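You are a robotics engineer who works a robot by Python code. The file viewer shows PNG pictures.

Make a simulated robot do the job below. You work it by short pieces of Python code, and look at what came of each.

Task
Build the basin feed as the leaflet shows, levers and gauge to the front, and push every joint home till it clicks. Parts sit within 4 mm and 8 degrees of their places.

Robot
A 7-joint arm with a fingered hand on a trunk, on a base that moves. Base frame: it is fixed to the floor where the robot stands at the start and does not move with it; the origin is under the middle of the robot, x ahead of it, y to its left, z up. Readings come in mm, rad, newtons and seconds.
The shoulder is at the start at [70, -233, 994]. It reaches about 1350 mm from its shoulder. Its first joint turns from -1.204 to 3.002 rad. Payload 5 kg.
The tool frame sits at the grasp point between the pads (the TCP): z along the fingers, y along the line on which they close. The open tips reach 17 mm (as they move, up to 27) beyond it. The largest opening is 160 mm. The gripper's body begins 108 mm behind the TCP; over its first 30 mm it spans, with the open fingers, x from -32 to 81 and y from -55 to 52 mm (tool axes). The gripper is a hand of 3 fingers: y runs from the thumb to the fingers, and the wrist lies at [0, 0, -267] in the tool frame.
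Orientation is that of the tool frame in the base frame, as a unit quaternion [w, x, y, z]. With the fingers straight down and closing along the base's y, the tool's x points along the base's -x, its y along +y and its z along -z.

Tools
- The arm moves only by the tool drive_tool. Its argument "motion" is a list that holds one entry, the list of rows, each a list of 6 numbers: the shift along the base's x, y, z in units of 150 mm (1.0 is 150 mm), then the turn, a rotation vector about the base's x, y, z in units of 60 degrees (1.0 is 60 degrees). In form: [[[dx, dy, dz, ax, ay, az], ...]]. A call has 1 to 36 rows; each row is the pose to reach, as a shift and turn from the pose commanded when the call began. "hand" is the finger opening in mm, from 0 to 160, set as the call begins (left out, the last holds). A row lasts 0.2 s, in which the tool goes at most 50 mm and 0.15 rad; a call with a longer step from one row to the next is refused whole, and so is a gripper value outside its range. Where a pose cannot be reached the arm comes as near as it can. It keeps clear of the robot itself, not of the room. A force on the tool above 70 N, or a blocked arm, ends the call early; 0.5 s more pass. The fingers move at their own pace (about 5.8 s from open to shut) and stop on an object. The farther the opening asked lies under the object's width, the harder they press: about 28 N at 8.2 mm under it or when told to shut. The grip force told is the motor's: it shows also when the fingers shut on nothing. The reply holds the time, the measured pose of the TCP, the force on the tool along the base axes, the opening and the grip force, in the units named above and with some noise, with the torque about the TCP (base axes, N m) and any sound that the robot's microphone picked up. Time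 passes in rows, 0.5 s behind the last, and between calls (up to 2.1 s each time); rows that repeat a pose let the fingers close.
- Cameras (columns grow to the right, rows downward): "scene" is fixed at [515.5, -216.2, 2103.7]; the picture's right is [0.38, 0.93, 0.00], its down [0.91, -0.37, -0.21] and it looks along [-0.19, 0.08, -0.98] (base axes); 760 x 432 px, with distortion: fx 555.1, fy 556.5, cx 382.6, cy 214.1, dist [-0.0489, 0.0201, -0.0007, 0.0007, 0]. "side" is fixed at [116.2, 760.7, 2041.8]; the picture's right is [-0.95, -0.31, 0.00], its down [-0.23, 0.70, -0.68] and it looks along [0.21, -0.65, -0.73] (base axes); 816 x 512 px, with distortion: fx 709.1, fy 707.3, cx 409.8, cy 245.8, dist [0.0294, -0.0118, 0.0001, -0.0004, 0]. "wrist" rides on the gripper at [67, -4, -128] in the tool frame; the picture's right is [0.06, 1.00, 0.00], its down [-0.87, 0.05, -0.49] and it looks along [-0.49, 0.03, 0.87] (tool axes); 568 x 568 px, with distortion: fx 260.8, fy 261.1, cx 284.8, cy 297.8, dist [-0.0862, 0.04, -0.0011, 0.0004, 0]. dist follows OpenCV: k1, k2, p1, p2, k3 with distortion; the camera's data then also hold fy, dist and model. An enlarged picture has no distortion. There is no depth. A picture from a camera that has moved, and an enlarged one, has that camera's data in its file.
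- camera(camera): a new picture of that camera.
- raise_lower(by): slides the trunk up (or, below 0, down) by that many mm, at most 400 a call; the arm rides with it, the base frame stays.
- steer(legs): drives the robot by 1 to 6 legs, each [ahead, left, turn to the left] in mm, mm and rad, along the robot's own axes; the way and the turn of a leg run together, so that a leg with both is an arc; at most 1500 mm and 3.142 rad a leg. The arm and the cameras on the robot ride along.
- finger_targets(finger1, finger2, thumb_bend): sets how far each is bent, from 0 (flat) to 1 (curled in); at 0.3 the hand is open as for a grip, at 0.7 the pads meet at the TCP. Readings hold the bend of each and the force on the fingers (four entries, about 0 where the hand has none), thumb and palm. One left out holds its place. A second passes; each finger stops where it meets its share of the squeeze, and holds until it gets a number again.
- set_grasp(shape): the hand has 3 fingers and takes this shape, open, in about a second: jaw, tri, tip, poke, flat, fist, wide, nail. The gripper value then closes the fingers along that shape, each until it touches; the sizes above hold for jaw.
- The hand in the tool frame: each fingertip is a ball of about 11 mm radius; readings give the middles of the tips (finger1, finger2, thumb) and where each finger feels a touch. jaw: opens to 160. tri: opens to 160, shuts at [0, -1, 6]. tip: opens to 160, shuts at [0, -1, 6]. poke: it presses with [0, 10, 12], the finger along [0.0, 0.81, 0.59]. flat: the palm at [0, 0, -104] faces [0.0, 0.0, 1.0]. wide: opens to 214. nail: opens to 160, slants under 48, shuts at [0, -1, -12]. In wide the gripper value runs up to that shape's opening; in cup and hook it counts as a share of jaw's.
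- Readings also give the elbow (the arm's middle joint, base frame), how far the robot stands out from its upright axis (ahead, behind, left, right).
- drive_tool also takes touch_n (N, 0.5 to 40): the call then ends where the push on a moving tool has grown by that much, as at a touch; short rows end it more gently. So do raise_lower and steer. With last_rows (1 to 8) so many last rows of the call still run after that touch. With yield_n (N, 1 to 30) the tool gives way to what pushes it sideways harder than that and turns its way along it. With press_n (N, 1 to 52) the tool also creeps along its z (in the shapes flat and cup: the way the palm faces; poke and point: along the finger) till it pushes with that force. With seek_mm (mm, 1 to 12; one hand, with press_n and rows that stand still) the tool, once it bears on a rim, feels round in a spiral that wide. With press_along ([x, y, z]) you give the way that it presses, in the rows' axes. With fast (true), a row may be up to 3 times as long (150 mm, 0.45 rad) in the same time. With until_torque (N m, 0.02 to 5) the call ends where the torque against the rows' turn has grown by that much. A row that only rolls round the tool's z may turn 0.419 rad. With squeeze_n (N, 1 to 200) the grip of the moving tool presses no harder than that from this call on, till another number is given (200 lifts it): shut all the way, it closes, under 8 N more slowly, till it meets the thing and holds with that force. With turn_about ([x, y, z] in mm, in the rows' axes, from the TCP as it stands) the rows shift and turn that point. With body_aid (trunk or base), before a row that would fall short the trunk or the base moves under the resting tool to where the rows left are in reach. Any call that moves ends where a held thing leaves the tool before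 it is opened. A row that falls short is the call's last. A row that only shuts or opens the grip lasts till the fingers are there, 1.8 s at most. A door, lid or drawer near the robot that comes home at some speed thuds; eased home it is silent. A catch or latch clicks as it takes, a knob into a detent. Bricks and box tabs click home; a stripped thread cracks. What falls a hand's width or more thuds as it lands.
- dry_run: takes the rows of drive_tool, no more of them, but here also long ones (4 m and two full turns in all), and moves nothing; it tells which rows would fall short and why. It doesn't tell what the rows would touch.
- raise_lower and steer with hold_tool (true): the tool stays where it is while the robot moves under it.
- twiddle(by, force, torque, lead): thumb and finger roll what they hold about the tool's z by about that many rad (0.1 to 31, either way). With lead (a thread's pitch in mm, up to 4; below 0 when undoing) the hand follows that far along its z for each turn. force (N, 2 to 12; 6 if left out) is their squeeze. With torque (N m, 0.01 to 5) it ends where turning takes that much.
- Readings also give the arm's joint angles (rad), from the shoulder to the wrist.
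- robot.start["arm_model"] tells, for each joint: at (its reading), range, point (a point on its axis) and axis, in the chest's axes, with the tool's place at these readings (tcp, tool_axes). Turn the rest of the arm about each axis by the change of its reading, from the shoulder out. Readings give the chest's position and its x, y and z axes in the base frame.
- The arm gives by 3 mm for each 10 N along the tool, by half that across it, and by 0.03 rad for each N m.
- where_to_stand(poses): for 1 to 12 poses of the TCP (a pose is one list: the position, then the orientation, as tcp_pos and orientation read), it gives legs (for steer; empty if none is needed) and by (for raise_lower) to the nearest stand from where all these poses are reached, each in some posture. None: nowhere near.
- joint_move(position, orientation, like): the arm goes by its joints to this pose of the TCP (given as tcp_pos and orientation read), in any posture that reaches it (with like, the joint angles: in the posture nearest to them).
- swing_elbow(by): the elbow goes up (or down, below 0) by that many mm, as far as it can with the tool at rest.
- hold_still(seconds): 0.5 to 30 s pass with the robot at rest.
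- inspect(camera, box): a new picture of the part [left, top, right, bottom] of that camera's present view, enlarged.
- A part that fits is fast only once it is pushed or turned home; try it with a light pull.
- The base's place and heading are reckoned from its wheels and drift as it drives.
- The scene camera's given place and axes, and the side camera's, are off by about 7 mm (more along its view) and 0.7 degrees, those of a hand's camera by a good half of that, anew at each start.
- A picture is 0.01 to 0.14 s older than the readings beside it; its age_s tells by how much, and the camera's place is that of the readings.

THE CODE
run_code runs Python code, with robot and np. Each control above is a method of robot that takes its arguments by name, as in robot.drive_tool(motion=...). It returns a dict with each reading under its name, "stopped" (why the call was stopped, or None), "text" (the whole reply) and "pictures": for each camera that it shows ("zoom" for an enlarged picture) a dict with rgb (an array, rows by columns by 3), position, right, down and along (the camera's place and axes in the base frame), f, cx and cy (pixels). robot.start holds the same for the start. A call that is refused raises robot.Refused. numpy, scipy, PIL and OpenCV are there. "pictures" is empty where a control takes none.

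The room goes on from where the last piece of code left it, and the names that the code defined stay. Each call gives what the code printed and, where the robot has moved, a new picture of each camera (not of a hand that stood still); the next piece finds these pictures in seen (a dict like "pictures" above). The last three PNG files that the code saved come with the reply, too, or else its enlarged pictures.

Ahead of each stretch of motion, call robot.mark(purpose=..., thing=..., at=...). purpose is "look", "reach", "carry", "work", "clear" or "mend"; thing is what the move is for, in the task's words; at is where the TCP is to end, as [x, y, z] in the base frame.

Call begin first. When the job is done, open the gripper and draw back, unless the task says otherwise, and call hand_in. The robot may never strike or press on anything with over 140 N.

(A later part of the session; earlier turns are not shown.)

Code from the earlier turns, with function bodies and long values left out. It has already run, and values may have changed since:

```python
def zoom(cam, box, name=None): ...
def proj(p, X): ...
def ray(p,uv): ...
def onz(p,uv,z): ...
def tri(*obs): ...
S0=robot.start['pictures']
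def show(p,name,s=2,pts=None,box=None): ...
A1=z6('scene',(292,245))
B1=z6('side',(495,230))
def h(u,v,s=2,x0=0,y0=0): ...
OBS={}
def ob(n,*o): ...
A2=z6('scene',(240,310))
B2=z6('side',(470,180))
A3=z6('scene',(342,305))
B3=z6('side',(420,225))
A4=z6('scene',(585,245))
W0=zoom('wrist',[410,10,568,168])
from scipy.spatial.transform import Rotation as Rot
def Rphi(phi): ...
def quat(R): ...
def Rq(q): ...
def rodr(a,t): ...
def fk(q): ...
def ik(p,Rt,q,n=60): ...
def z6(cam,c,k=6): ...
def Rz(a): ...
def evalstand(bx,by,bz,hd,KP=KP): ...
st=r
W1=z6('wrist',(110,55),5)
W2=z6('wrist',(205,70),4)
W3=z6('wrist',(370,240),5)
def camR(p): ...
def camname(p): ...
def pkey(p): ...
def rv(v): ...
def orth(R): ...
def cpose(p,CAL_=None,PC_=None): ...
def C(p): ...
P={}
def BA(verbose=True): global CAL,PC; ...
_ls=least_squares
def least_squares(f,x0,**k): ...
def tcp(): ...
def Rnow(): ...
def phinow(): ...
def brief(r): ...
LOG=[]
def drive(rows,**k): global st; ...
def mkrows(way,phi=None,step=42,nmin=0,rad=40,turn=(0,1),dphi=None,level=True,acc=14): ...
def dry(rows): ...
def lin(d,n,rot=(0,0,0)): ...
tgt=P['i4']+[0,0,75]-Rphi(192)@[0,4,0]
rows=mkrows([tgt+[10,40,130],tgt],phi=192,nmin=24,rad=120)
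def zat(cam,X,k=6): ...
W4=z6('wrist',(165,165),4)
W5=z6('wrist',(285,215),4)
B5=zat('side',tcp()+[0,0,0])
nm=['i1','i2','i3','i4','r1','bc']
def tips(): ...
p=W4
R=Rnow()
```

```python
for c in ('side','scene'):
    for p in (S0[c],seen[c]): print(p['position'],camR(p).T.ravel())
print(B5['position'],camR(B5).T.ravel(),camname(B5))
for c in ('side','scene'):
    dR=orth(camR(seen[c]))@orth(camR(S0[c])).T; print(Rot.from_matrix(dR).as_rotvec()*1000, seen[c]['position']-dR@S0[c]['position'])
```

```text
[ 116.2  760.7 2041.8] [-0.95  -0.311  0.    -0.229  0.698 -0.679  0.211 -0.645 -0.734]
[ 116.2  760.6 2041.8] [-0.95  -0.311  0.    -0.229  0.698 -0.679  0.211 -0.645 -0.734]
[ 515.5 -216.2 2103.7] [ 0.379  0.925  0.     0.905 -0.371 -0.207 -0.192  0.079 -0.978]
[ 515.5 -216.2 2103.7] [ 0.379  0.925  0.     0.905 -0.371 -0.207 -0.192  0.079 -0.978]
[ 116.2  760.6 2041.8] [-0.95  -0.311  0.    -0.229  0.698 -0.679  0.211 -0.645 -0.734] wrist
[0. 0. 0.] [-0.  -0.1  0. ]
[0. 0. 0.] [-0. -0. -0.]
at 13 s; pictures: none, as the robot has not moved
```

```python
from scipy.ndimage import map_coordinates, gaussian_filter
def camname(p):
    for c in ('scene','side'):
        if np.linalg.norm(p['position']-S0[c]['position'])<30: return c
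    return 'wrist'
def pkey(p): return tuple(float(v) for v in np.round(p['position'],1))
for k in ('_R','_n','_k'): B5.pop(k,None)
def circ(p,X,r,w=1.0,ang=None,fixr=False,it=3,raw=False,minq=0.25):
    """fit a level circle near X (height fixed); returns centre, radius, rms, inlier share, edge pixels"""
    q=p if raw else C(p); im=gaussian_filter(np.sqrt(p['rgb'].astype(float)),(0.7,0.7,0)); X=np.array(X,float)
    a=np.radians(np.arange(0,360,3) if ang is None else np.array(ang)); U=np.stack([np.cos(a),np.sin(a),0*a],1)
    for i in range(it):
        s=np.linspace(-w,w,61); pts=X+U[:,None,:]*(r+s)[None,:,None]; uv=proj(q,pts.reshape(-1,3))
        v=np.stack([map_coordinates(im[...,c],[uv[:,1],uv[:,0]],order=3 if i==it-1 else 1,mode='nearest') for c in range(3)],1).reshape(len(a),61,3)
        g=np.linalg.norm(np.gradient(v,axis=1),axis=2); g=gaussian_filter(g,(0,1.5)); j=g.argmax(1); gm=g.max(1)
        ok=(j>1)&(j<59)&(gm>minq*np.median(gm)); E=pts[np.arange(len(a)),j][ok]
        f=lambda x: np.linalg.norm(E[:,:2]-x[:2],axis=1)-(r if fixr else x[2])
        sol=_ls(f,np.r_[X[:2],r],loss='cauchy',f_scale=max(w*.15,.05)); X[:2]=sol.x[:2]; r=r if fixr else sol.x[2]; res=f(sol.x); w=max(w*.6,min(w,.5))
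    inl=abs(res)<.2
    return X,r,float(np.sqrt((res[inl]**2).mean())),float(inl.sum()/len(a)),proj(q,E)
def auto(n,p,r,w=1.2,X=None,add=True,**k):
    X,rr,rms,sh,E=circ(p,P[n] if X is None else X,r,w,**k); print(n,camname(p),X.round(2),'r %.2f rms %.2f inl %.2f'%(rr,rms,sh))
    if add and sh>.55:
        OBS[n]=[o for o in OBS.get(n,[]) if o[0] is not p]; ob(n,(p,tuple(proj(C(p),X)[0])))
    return E
for n,ps in dict(i1=[A2,B2,W0,W1,W4],i2=[A2,B2,W0,W1,W4],i3=[A2,B2,W0,W1,W5],i4=[A2,B2,W0,W1,W5]).items():
    for p in ps: auto(n,p,4.2,1.6)
ob('r1',(W4,h(214,204))); auto('bc',W5,9.9,1.6); auto('bc',A2,9.9); auto('bc',W1,9.9)
W6=z6('wrist',(440,220),4); W7=z6('wrist',(470,50),4)
E=auto('cup',W6,25,1.5); auto('cup',A3,25,1.5); auto('cup',B3,25,1.5);auto('cup',W2,25,1.5)
show(W6,'a.png',pts=E)
for n,ps in dict(hot=[A1,B1],cold=[A1,B1,B2],rp=[A3,B3,W2],bp=[A3,B3]).items():
    for p in ps: auto(n,p,5.8,.7)
for n,ps in dict(mk=[A2,W1,W2],mb=[A3,W2],rv=[A4,W3],bv=[A2]).items():
    for p in ps: auto(n,p,10,1,add=False)
BA()
for n in P: print(n,P[n].round(1),end='; ')
```

```text
i1 scene [ 387.45 -590.95  887.93] r 4.24 rms 0.03 inl 1.00
i1 side [ 387.46 -590.81  887.93] r 4.12 rms 0.04 inl 1.00
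i1 wrist [ 387.59 -590.98  887.93] r 4.05 rms 0.05 inl 1.00
i1 wrist [ 387.61 -590.96  887.93] r 4.10 rms 0.04 inl 1.00
i1 wrist [ 388.28 -591.51  887.93] r 4.24 rms 0.02 inl 1.00
i2 scene [ 397.83 -550.32  887.97] r 4.24 rms 0.02 inl 1.00
i2 side [ 397.8  -550.18  887.97] r 4.11 rms 0.03 inl 1.00
i2 wrist [ 397.91 -550.41  887.97] r 4.03 rms 0.04 inl 1.00
i2 wrist [ 397.96 -550.39  887.97] r 4.09 rms 0.04 inl 1.00
i2 wrist [ 398.64 -550.9   887.97] r 4.25 rms 0.02 inl 1.00
i3 scene [ 408.15 -509.72  887.98] r 4.24 rms 0.03 inl 1.00
i3 side [ 408.18 -509.63  887.98] r 4.13 rms 0.04 inl 1.00
i3 wrist [ 408.21 -509.81  887.98] r 4.02 rms 0.04 inl 1.00
i3 wrist [ 408.33 -509.82  887.98] r 4.08 rms 0.04 inl 1.00
i3 wrist [ 409.03 -510.33  887.98] r 4.27 rms 0.02 inl 1.00
i4 scene [ 418.54 -469.12  887.96] r 4.21 rms 0.03 inl 1.00
i4 side [ 418.56 -469.02  887.96] r 4.13 rms 0.03 inl 1.00
i4 wrist [ 418.51 -469.17  887.96] r 3.98 rms 0.05 inl 1.00
i4 wrist [ 418.67 -469.26  887.96] r 4.06 rms 0.04 inl 1.00
i4 wrist [ 419.43 -469.77  887.96] r 4.24 rms 0.01 inl 1.00
bc wrist [ 365.71 -454.68  890.15] r 9.98 rms 0.02 inl 1.00
bc scene [ 364.89 -453.97  890.15] r 9.99 rms 0.02 inl 1.00
bc wrist [ 365.04 -453.97  890.15] r 9.97 rms 0.04 inl 1.00
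cup wrist [ 365.25 -372.72  899.82] r 24.76 rms 0.04 inl 0.88
cup scene [ 364.36 -372.04  899.82] r 24.81 rms 0.04 inl 1.00
cup side [ 364.39 -371.89  899.82] r 24.76 rms 0.05 inl 0.98
cup wrist [ 364.47 -372.19  899.82] r 24.74 rms 0.04 inl 0.94
hot scene [ 284.44 -300.97  932.68] r 5.59 rms 0.03 inl 0.62
hot side [ 284.4  -300.41  932.68] r 5.56 rms 0.04 inl 1.00
cold scene [ 259.99 -397.4   932.69] r 5.85 rms 0.09 inl 0.67
cold side [ 259.73 -396.91  932.69] r 5.52 rms 0.06 inl 1.00
cold side [ 259.73 -396.96  932.69] r 5.53 rms 0.06 inl 1.00
rp scene [ 475.15 -246.76  991.39] r 6.16 rms 0.04 inl 0.81
rp side [ 475.1  -246.38  991.39] r 5.57 rms 0.04 inl 1.00
rp wrist [ 475.19 -247.16  991.39] r 5.67 rms 0.05 inl 0.88
bp scene [ 486.3  -202.91  941.88] r 5.89 rms 0.08 inl 0.85
bp side [ 486.12 -202.66  941.88] r 5.54 rms 0.06 inl 0.98
mk scene [ 435.55 -402.33  934.3 ] r 9.88 rms 0.03 inl 1.00
mk wrist [ 435.64 -402.43  934.3 ] r 9.85 rms 0.03 inl 0.85
mk wrist [ 435.57 -402.47  934.3 ] r 9.82 rms 0.04 inl 0.81
mb scene [ 445.89 -361.79  934.25] r 9.89 rms 0.03 inl 1.00
mb wrist [ 445.93 -361.94  934.25] r 9.83 rms 0.04 inl 0.99
rv scene [508.18 248.86 923.7 ] r 9.90 rms 0.02 inl 1.00
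rv wrist [508.6 248.7 923.7] r 9.85 rms 0.04 inl 0.81
bv scene [ 289.56 -563.44  923.77] r 9.92 rms 0.03 inl 0.90
  outlier mk wrist (np.float64(476.4), np.float64(-88.8), np.float64(1604.6)) [-1.156  0.227]
rms 0.4452836334851371
scene [ 4.091  5.936 -4.29 ] [ -4.976 -16.594  -3.292]
side [-1.398  3.639  0.062] [-4.756 -0.102  0.706]
wrist [-0.019 -0.689 -0.976] [5.252 3.561 2.617]
(np.float64(355.4), np.float64(-492.3), np.float64(1090.2)) [-0.096 -0.001  0.004] [0.077 0.1   0.224]
(np.float64(476.4), np.float64(-88.8), np.float64(1604.6)) [ 0.024 -0.047 -0.005] [ 0.035  0.577 -0.363]
(np.float64(492.6), np.float64(-787.6), np.float64(1264.4)) [10.157  8.024  0.02 ] [ 0.108 -0.223  4.015]
hot [ 285.  -301.8  932. ]; cold [ 260.5 -398.3  932. ]; hotfl [ 285.  -301.8  879.6]; coldfl [ 260.5 -398.4  879.4]; hl1 [ 236.5 -315.1  876.2]; hl2 [ 248.8 -266.8  876.2]; hl3 [ 265.8 -271.2  876.2]; hl4 [ 253.6 -319.5  876.2]; cl1 [ 211.9 -411.9  876.2]; cl2 [ 224.2 -363.6  876.2]; cl3 [ 241.4 -368.   876.2]; cl4 [ 229.3 -416.2  876.2]; i1 [ 388.5 -591.6  887.9]; i2 [ 398.8 -551.   887.9]; i3 [ 409.1 -510.4  887.9]; i4 [ 419.4 -469.8  887.9]; bv [ 290.5 -564.1  923.7]; bvl [ 291.9 -540.9  908.5]; bc [ 365.7 -454.7  889.9]; mk [ 436.1 -402.5  934.3]; mb [ 446.4 -362.1  934.2]; r1 [ 361.4 -609.3  873.6]; r2 [ 406.9 -430.3  879.3]; r3 [ 471.7 -174.7  879.3]; r4 [ 513.7 -185.1  879.3]; rp [ 475.6 -247.3  991. ]; bp [ 486.7 -203.4  941.5]; or [ 398.1 -275.   943.2]; cup [ 365.1 -372.7  899.7]; knob [ 365.  -372.7  940.4]; rv [508.1 248.3 923.6]; rvl [531.  249.9 908.7]; rc [640.3 162.5 890.1]; bx [533.7 205.8 937.3]; g1 [564.2 248.3 878. ]; g2 [663.2 223.3 878.1]; t1 [604.7 157.6 857.9]; t2 [696.  212.9 858. ]; t3 [ 323.4 -423.1  857.9]; t4 [ 310.1 -470.6  857.9]; t5 [ 319.3 -591.8  857.9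];
at 13 s; pictures: a.png
```

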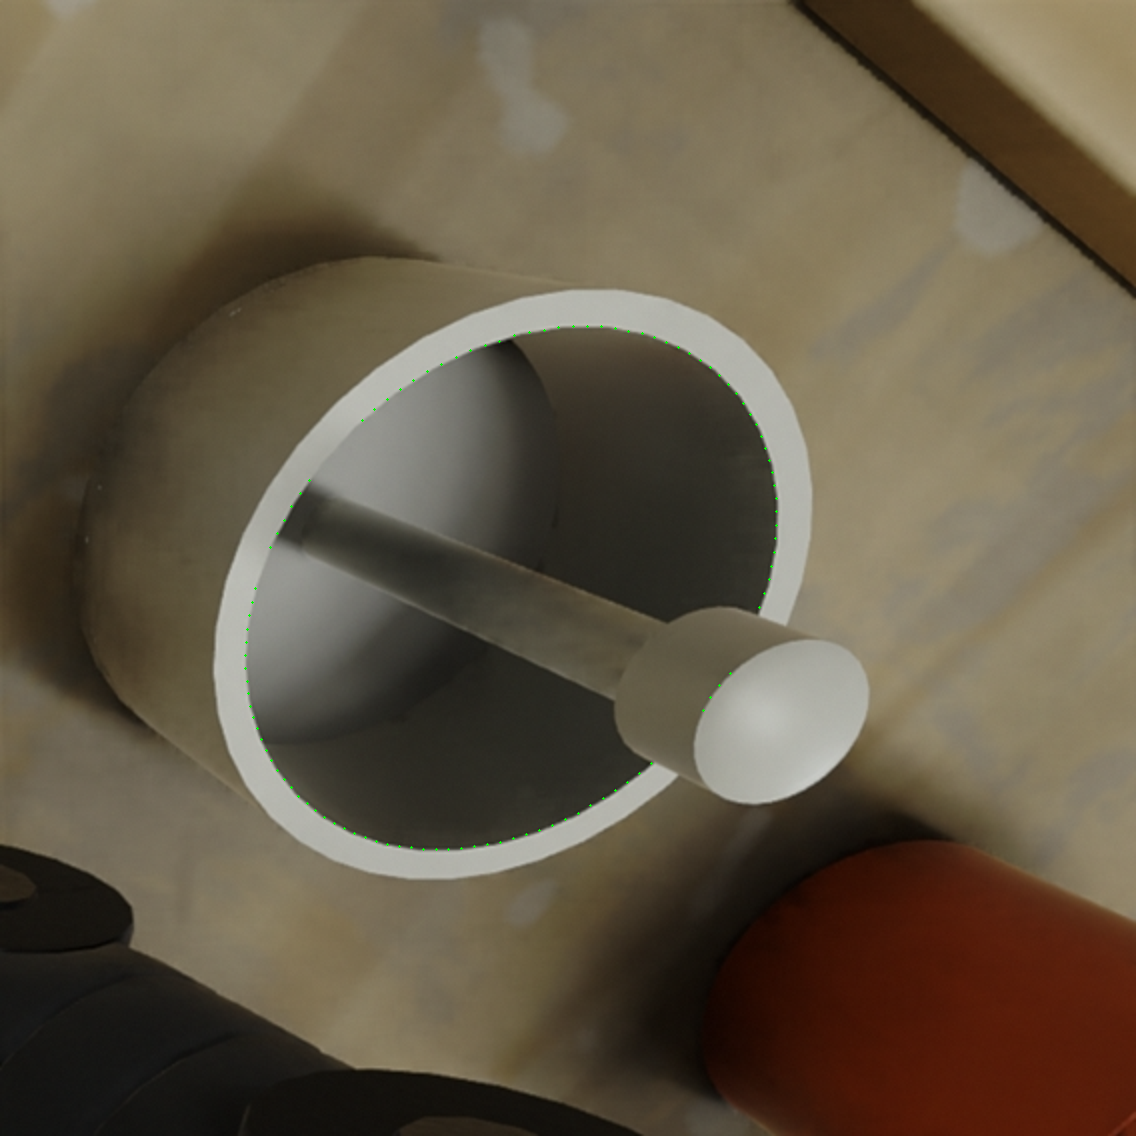

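```python
def sph(p,c,r=11,n=60):
    q=C(p); d=c-q['position']; L=np.linalg.norm(d); d/=L; a=np.cross(d,[0,0,1.]); a/=np.linalg.norm(a); b=np.cross(d,a)
    t=np.linspace(0,2*np.pi,n,endpoint=False); rr=r*np.sqrt(1-r*r/L/L)
    return proj(q,c-d*r*r/L+rr*(np.cos(t)[:,None]*a+np.sin(t)[:,None]*b))
def ring(p,X,r,n=48):
    t=np.linspace(0,2*np.pi,n,endpoint=False); return proj(C(p),np.array(X)+r*np.stack([np.cos(t),np.sin(t),0*t],1))
W8=z6('wrist',(288,287),4)
show(W8,'a.png',pts=np.concatenate([sph(W8,c) for c in tips()]))
show(B5,'b.png',4,pts=np.concatenate([sph(B5,c,n=30) for c in tips()]+[ring(B5,P['i4']-[0,0,1.2],7.4,24),ring(B5,P['i4']-[0,0,6],7.4,24),ring(B5,P['i4']-[0,0,14.3],5.5,24)]),box=(300,230,560,460))
```

```text
at 13 s; pictures: a.png, b.png
```

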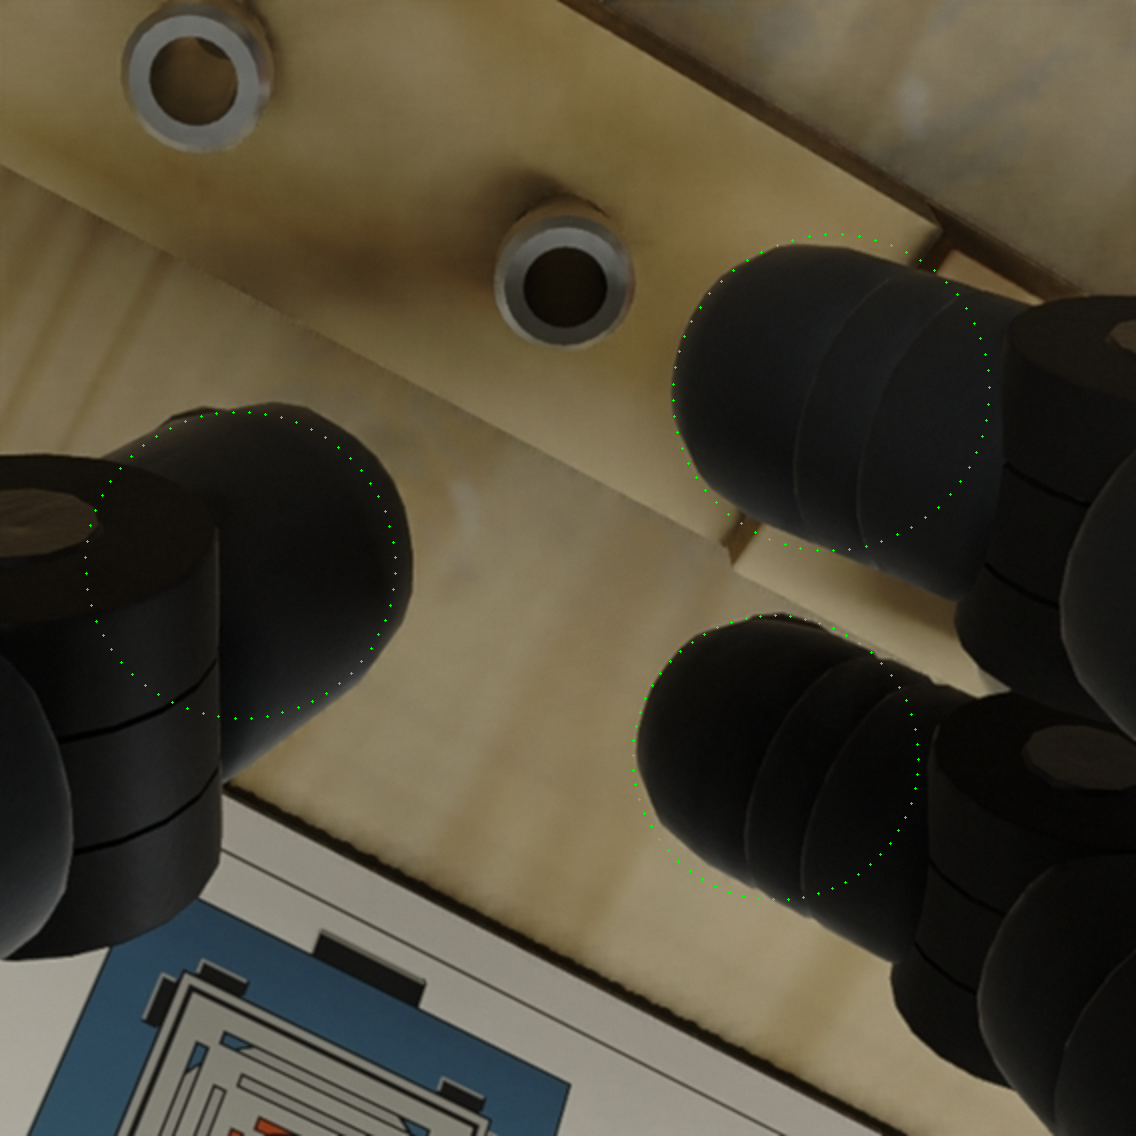

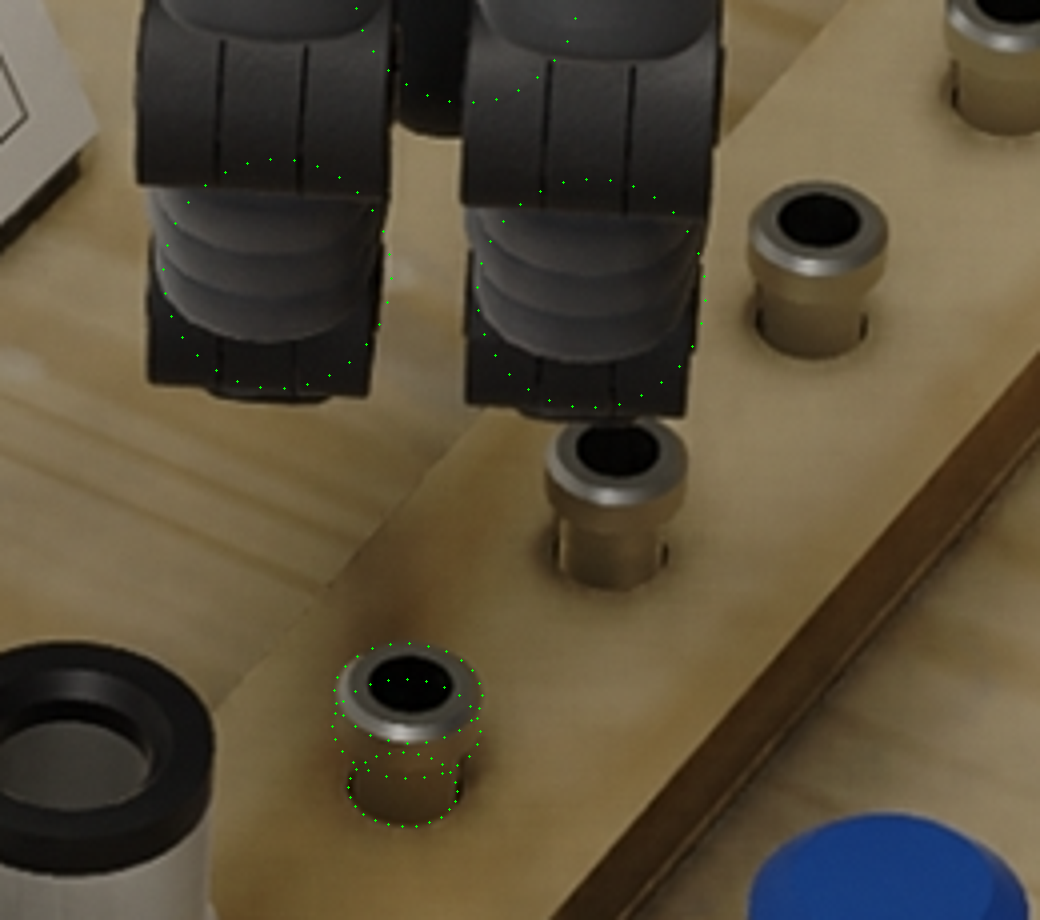

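```python
RM=orth(sum(Rq(s['orientation']).T@camR(p) for p,s in ((W0,robot.start),(W1,{'orientation':[0.0,-0.153,0.988,-0.001]}),(W4,st))))
OM=np.array([67.3,-4.4,-128.3])
CUR={}
def upd(r=None):
    p=(r['pictures'].get('wrist') if r is not None else None) or robot.camera(camera='wrist')['pictures']['wrist']
    R=orth(camR(p))@RM.T; CUR.update(R=R,p=p['position']-R@OM,pic=p)
def tcp(): return CUR['p'].copy()
def Rnow(): return CUR['R'].copy()
def drive(rows,**k):
    global st
    r=robot.drive_tool(motion=[[[float(x) for x in row] for row in rows]],**k); st=r; LOG.append({a:b for a,b in r.items() if a!='pictures'}); brief(r); upd()
    print('   cam-tcp',tcp().round(2),'phi %.2f'%phinow(),'tilt',(Rnow()[:2,2]*1000).round(1)); return r
upd(); print(tcp(),phinow(),Rnow()[:2,2], st['pictures'].keys(), st['pictures'].get('wrist',{}).get('position'), CUR['pic']['position'])
tgt=P['i4']-Rphi(192)@[0,3.2,0]; tgt[2]=892.0
robot.mark(purpose='reach',thing='first insert',at=tgt.round().tolist())
drive(mkrows([tgt+[0,0,30],tgt],phi=192,step=16,acc=6,rad=20,turn=(0,.6)),touch_n=3)
W9=zat('wrist',P['i4'],4); E=auto('i4',W9,4.24,1.6,add=False)
show(W9,'a.png',pts=np.concatenate([sph(W9,c,r) for c,r in zip(tips(),(11,11,12))]+[E]))
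print(Rnow().T@(P['i4']-tcp()))
```

```text
[ 419.51  -473.25   961.605] 192.25514280796133 [-0.006  0.004] dict_keys([]) None [ 355.4 -492.3 1090.2]
t 17.0 tcp [419.0, -473.9, 895.7] phi 191.8 tilt [-2.  2.] F [-0.9, 0.7, 1.5] T [0.04, -0.01, -0.01] w 18.4 g 0.0 stop stopped in row 7: the force on the tool changed by as much as was asked; the commanded pose now lies on the row's line, as far along as the tool got
   tips [[14.5, 19.1, 6.6], [-15.4, 19.2, 7.2], [0.7, -21.8, 3.9]] ff [0.3, 0.6, 0.1, 0.0, 0.0, 0.0] q [-0.024, 1.815, -0.806, 1.065, -0.904, 0.59, -0.293]
    touch : [None, [-15.1, 17.3, 19.1], None]
    joints allow a turn about the tool's z of : [3.491, -4.014]
    stopped in row 7 : the force on the tool changed by as much as was asked; the commanded pose now lies on the row's line, as far along as the tool got
   cam-tcp [ 419.7  -472.52  894.68] phi 191.72 tilt [-0.8  1.6]
i4 wrist [ 418.25 -468.76  887.89] r 4.23 rms 0.01 inl 1.00
[-0.277  2.732  6.796]
at 17 s; pictures: scene, wrist, side, a.png
```

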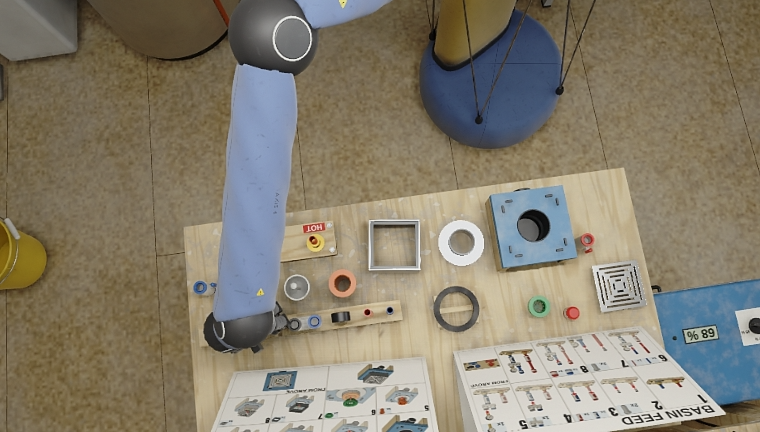

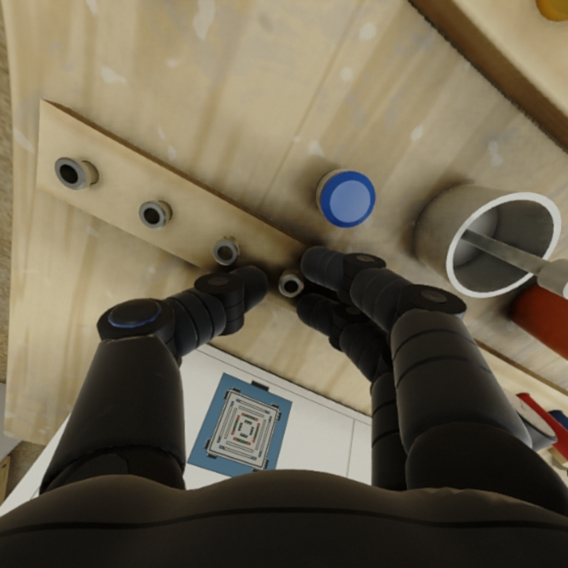

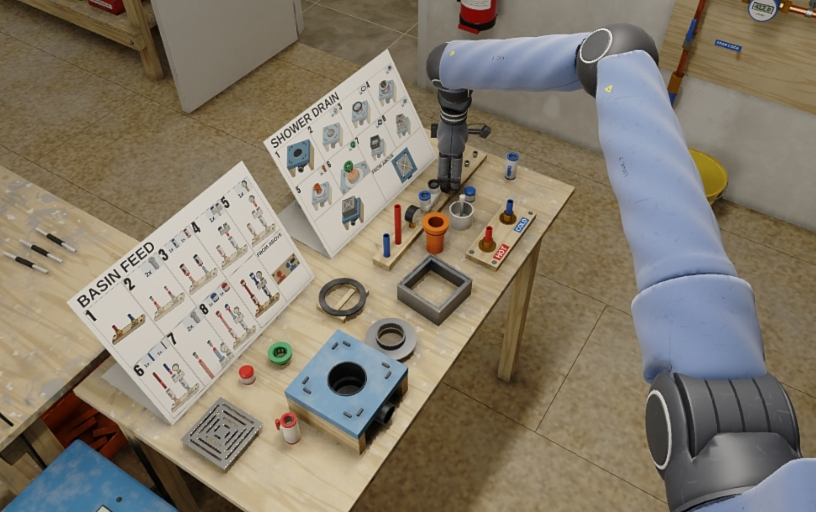

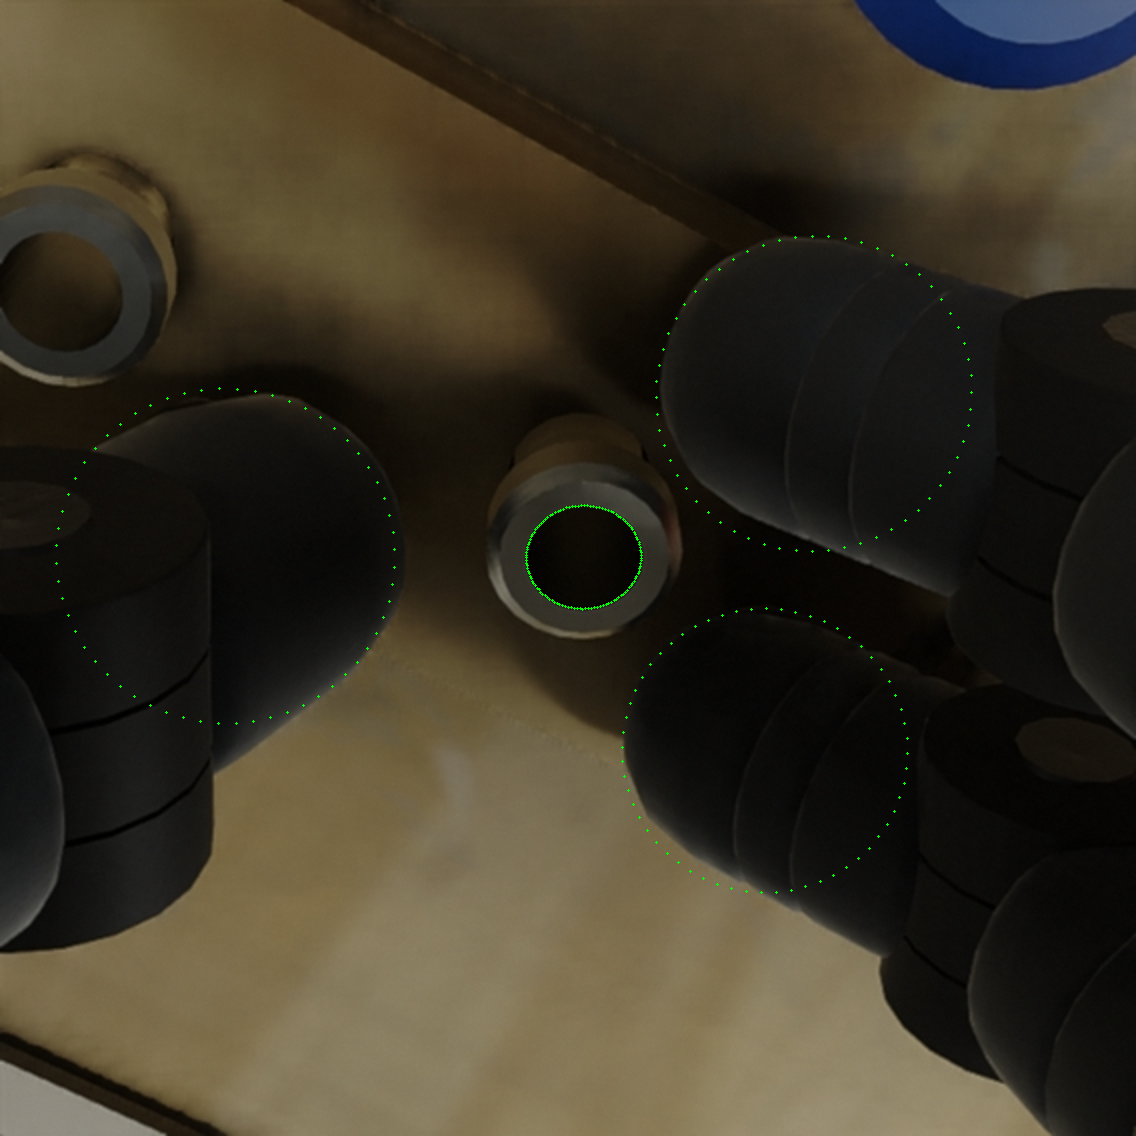

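```python
B6=zat('side',P['i4']); A6=zat('scene',P['mk'])
show(B6,'a.png',pts=np.concatenate([ring(B6,P['mb'],14.3),ring(B6,P['mk'],14.3)]+[sph(B6,c,n=30) for c in tips()])); show(A6,'b.png',pts=np.concatenate([ring(A6,P['mb'],14.3),ring(A6,P['mk'],14.3)]))
RAD=dict(i1=4.24,i2=4.24,i3=4.24,i4=4.24,bc=9.98,rc=9.98,cup=24.77)
for n in ['i1','i2','i3','i4','bc','cup']:
    auto(n,zat('wrist',P[n],4 if n!='cup' else 3),RAD[n],2)
BA()
```

```text
i1 wrist [ 387.43 -589.86  887.87] r 4.25 rms 0.02 inl 1.00
i2 wrist [ 397.69 -549.5   887.87] r 4.25 rms 0.02 inl 1.00
i3 wrist [ 407.97 -509.12  887.88] r 4.28 rms 0.02 inl 1.00
i4 wrist [ 418.26 -468.76  887.89] r 4.23 rms 0.01 inl 1.00
bc wrist [ 364.81 -453.75  889.89] r 9.94 rms 0.02 inl 1.00
cup wrist [ 364.25 -372.04  899.66] r 24.69 rms 0.03 inl 0.94
  outlier mk wrist (np.float64(476.4), np.float64(-88.8), np.float64(1604.6)) [-1.144  0.236]
rms 0.4456766573539636
scene [ 4.323  6.433 -4.198] [ -4.532 -16.305  -2.716]
side [-2.431  3.805 -0.361] [-5.055  0.422  1.003]
wrist [-0.144 -0.451 -0.66 ] [5.508 3.391 3.094]
(354.8, -490.7, 1023.0) [ 0.312 -0.557  0.381] [-0.853 -0.459  0.118]
(np.float64(355.4), np.float64(-492.3), np.float64(1090.2)) [-0.424  0.359 -0.232] [0.687 0.627 0.176]
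(np.float64(476.4), np.float64(-88.8), np.float64(1604.6)) [ 0.036  0.145 -0.091] [ 0.42   0.626 -0.48 ]
(np.float64(492.6), np.float64(-787.6), np.float64(1264.4)) [ 9.677  8.481 -0.142] [-0.166 -0.253  4.011]
at 17 s; pictures: a.png, b.png
```

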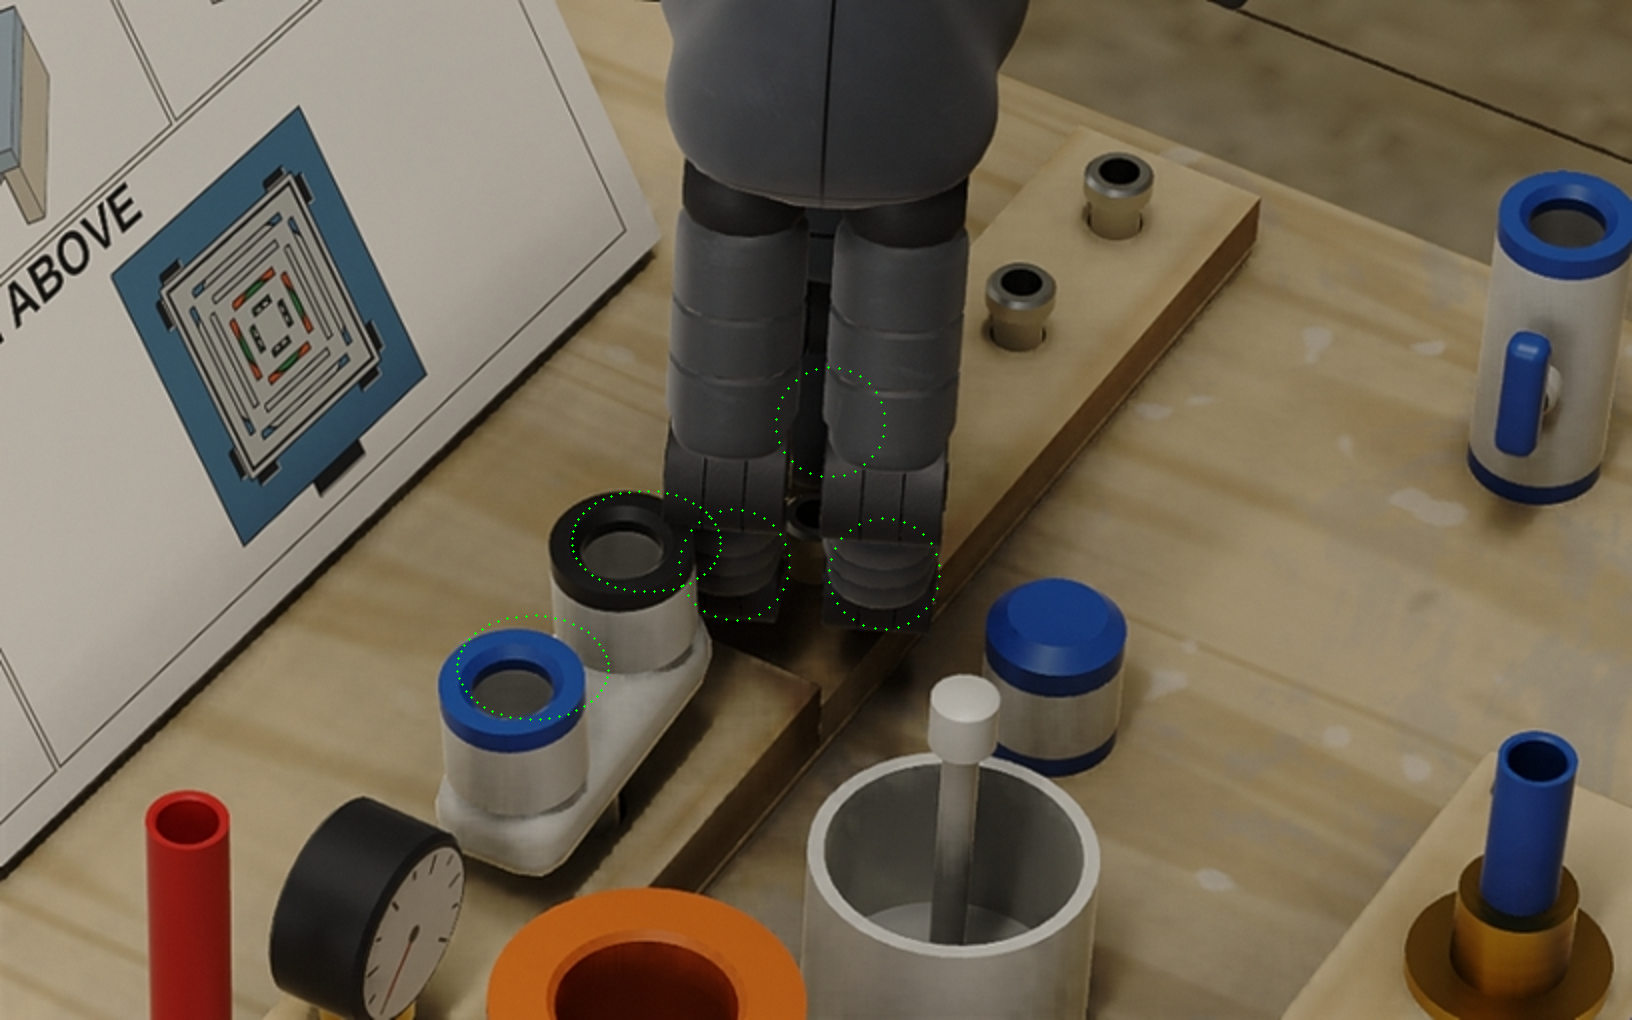

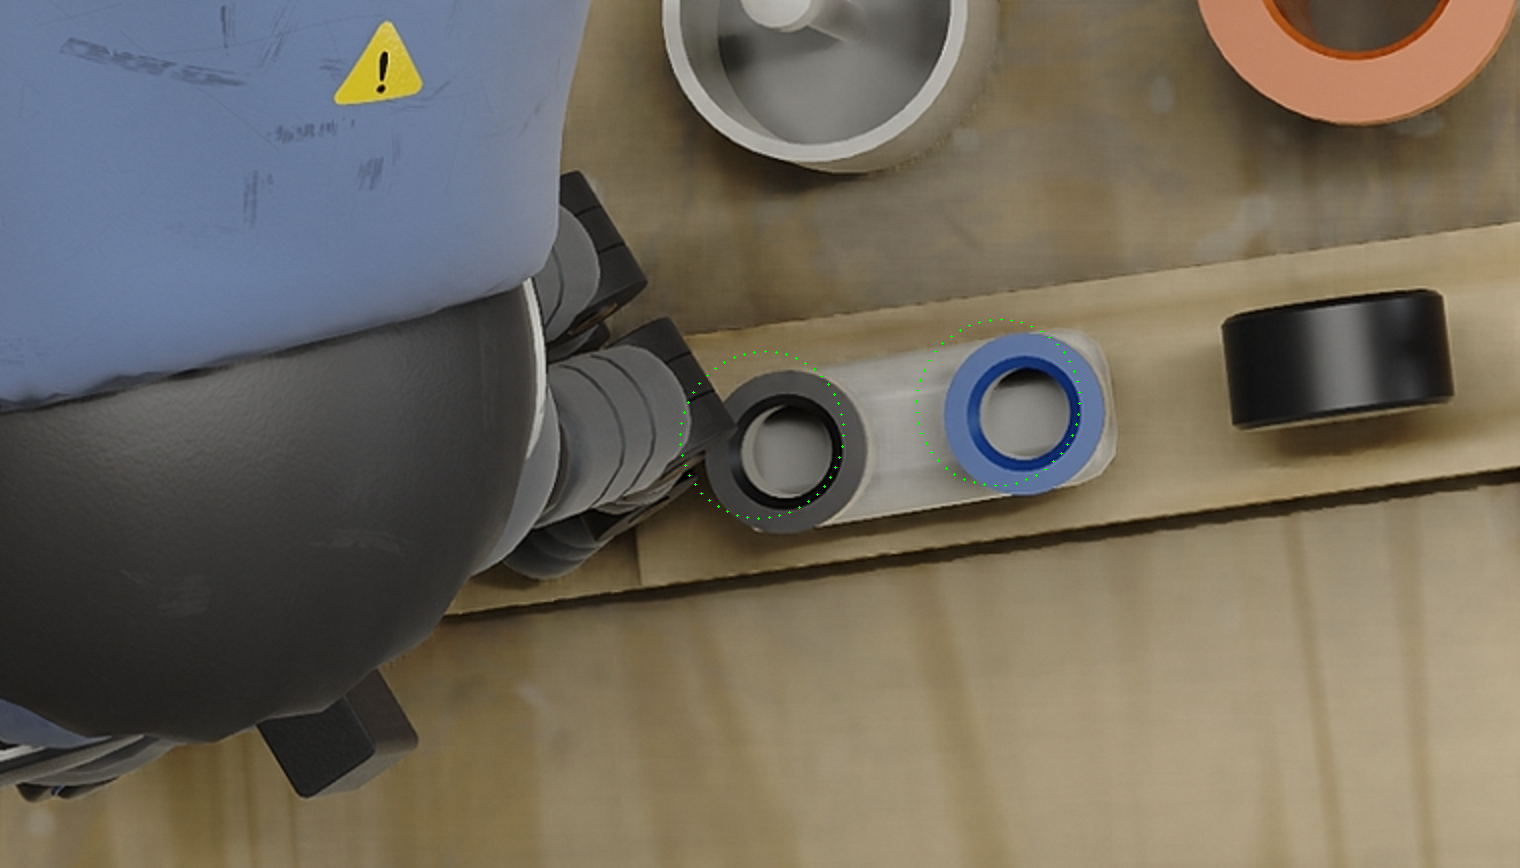

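```python
d=Rnow()@[1.5,0,0]
drive(lin(d,1)+lin(d,1)*3,hand=0,squeeze_n=10)
W10=z6('wrist',(288,287),4); E=auto('i4',W10,4.24,2,add=False)
show(W10,'a.png',pts=np.concatenate([sph(W10,c,r) for c,r in zip(tips(),(11,11,12))]+[E]))
```

```text
t 19.1 tcp [415.7, -469.9, 897.1] phi 191.8 tilt [0. 0.] F [0.7, -1.5, -1.7] T [0.01, -0.02, 0.01] w 0.6 g 9.9 stop None
   tips [[14.6, 10.0, 5.8], [-15.0, 5.6, 4.1], [0.0, -10.6, 4.2]] ff [6.1, 4.2, 0.1, 0.0, 6.5, 0.0] q [0.0, 1.826, -0.836, 1.084, -0.894, 0.586, -0.281]
    mean force : [0.36, -0.06, 0.67]
    touch : [[7.6, 7.6, 7.4], [-6.5, 5.1, 5.3], [-0.2, -1.0, 6.2]]
    joints allow a turn about the tool's z of : [3.491, -4.014]
   cam-tcp [ 416.27 -470.01  896.24] phi 191.78 tilt [ 2.3 -0.5]
i4 wrist [ 418.59 -468.15  887.37] r 4.85 rms 0.09 inl 0.33
at 19 s; pictures: scene, wrist, side, a.png
```

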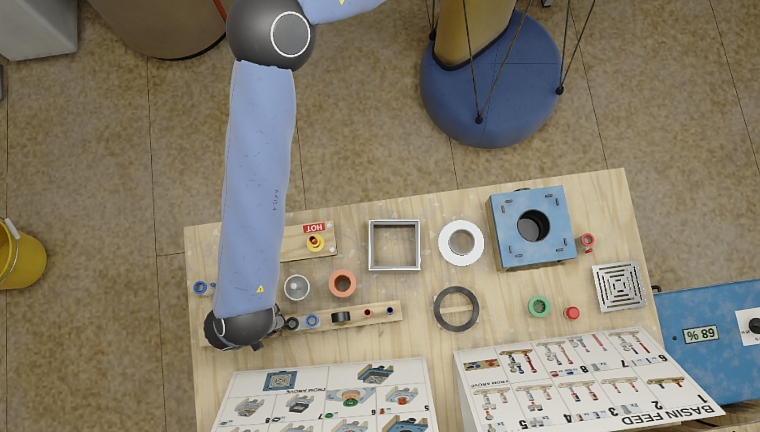

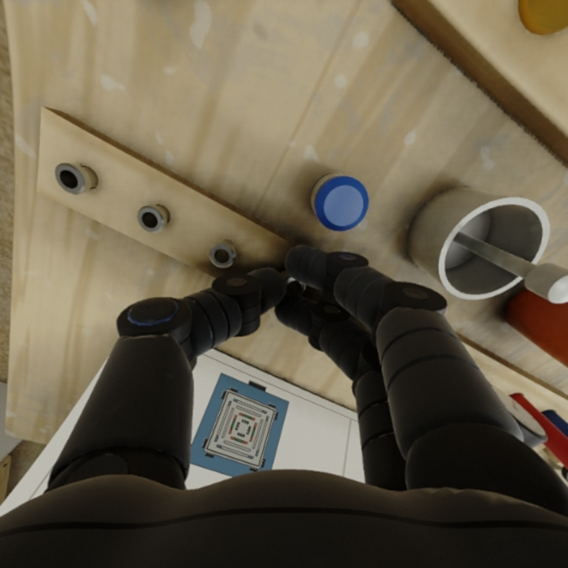

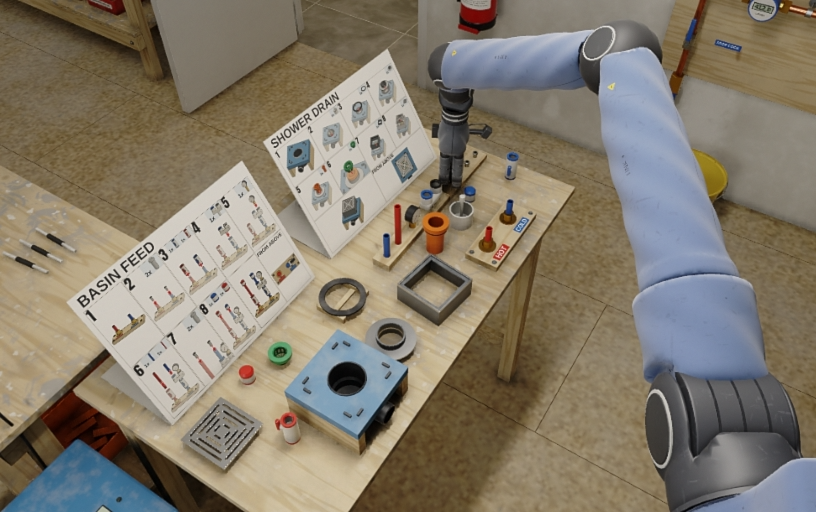

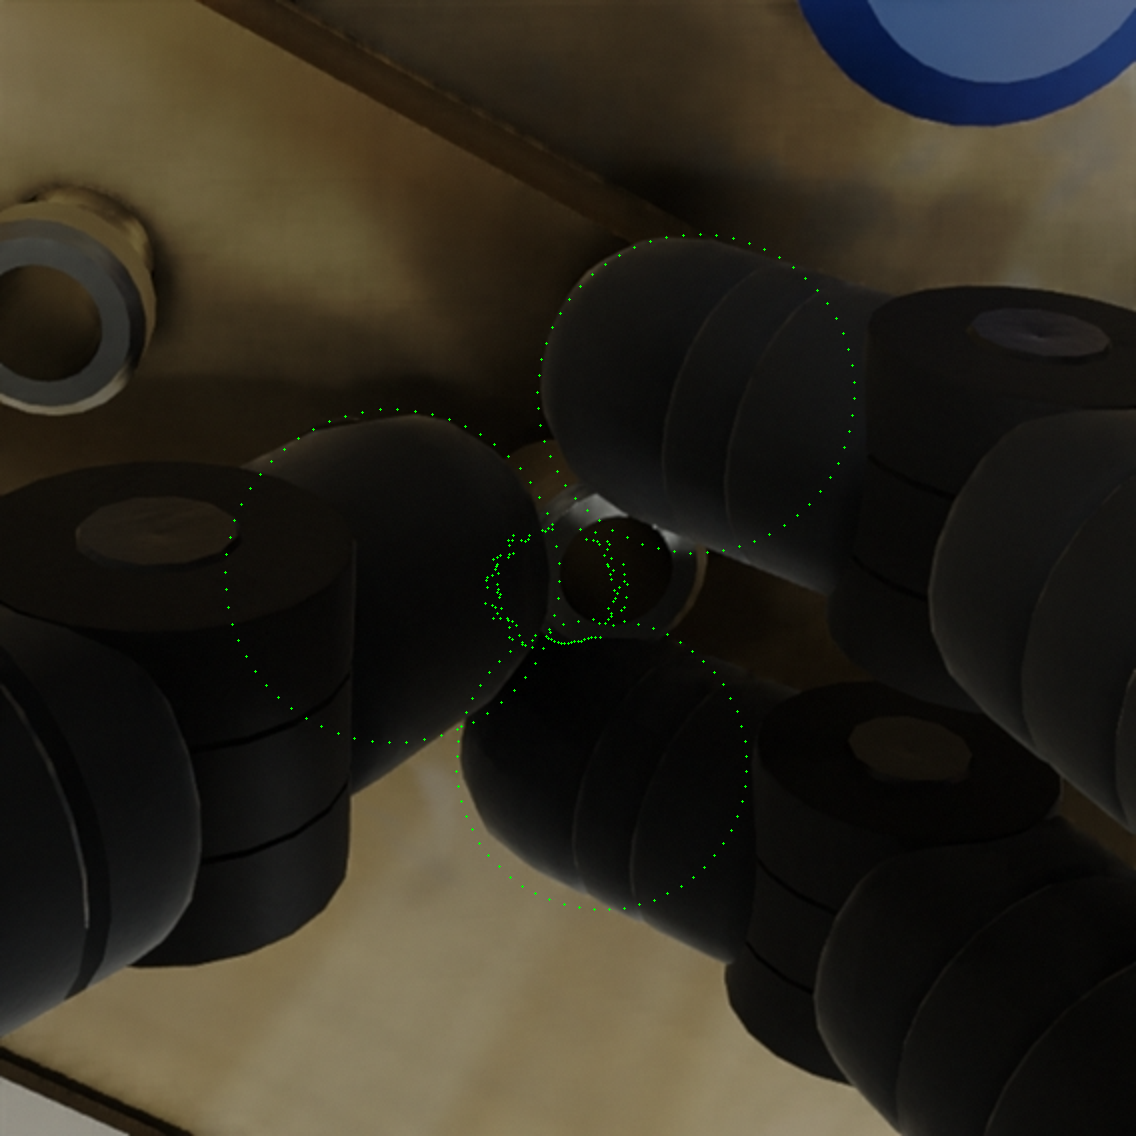

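```python
def bright(p,g=0.55):
    q=dict(p); q['rgb']=(255*(p['rgb']/255.)**g).astype(np.uint8); return q
W11=z6('wrist',(288,287),6); show(bright(W11),'a.png')
B7=zat('side',P['i4']); show(bright(B7,.7),'b.png',3,pts=np.concatenate([ring(B7,P['mb'],14.3),ring(B7,P['mk'],14.3),ring(B7,P['i4'],7,20)]),box=(200,100,600,450))
for n in ['i1','i2','i3','bc','cup']:
    auto(n,zat('wrist',P[n],4 if n!='cup' else 3),RAD[n],2,add=False); print(P[n])
```

```text
i1 wrist [ 387.48 -589.32  887.35] r 4.25 rms 0.02 inl 1.00
[ 388.319 -591.181  887.346]
i2 wrist [ 397.71 -548.96  887.35] r 4.25 rms 0.02 inl 1.00
[ 398.649 -550.563  887.349]
i3 wrist [ 407.95 -508.56  887.36] r 4.27 rms 0.02 inl 1.00
[ 408.99  -509.949  887.362]
bc wrist [ 364.74 -453.27  889.39] r 9.93 rms 0.02 inl 1.00
[ 365.618 -454.239  889.386]
cup wrist [ 364.09 -371.85  899.25] r 24.61 rms 0.02 inl 0.93
[ 365.048 -372.236  899.251]
at 19 s; pictures: a.png, b.png
```

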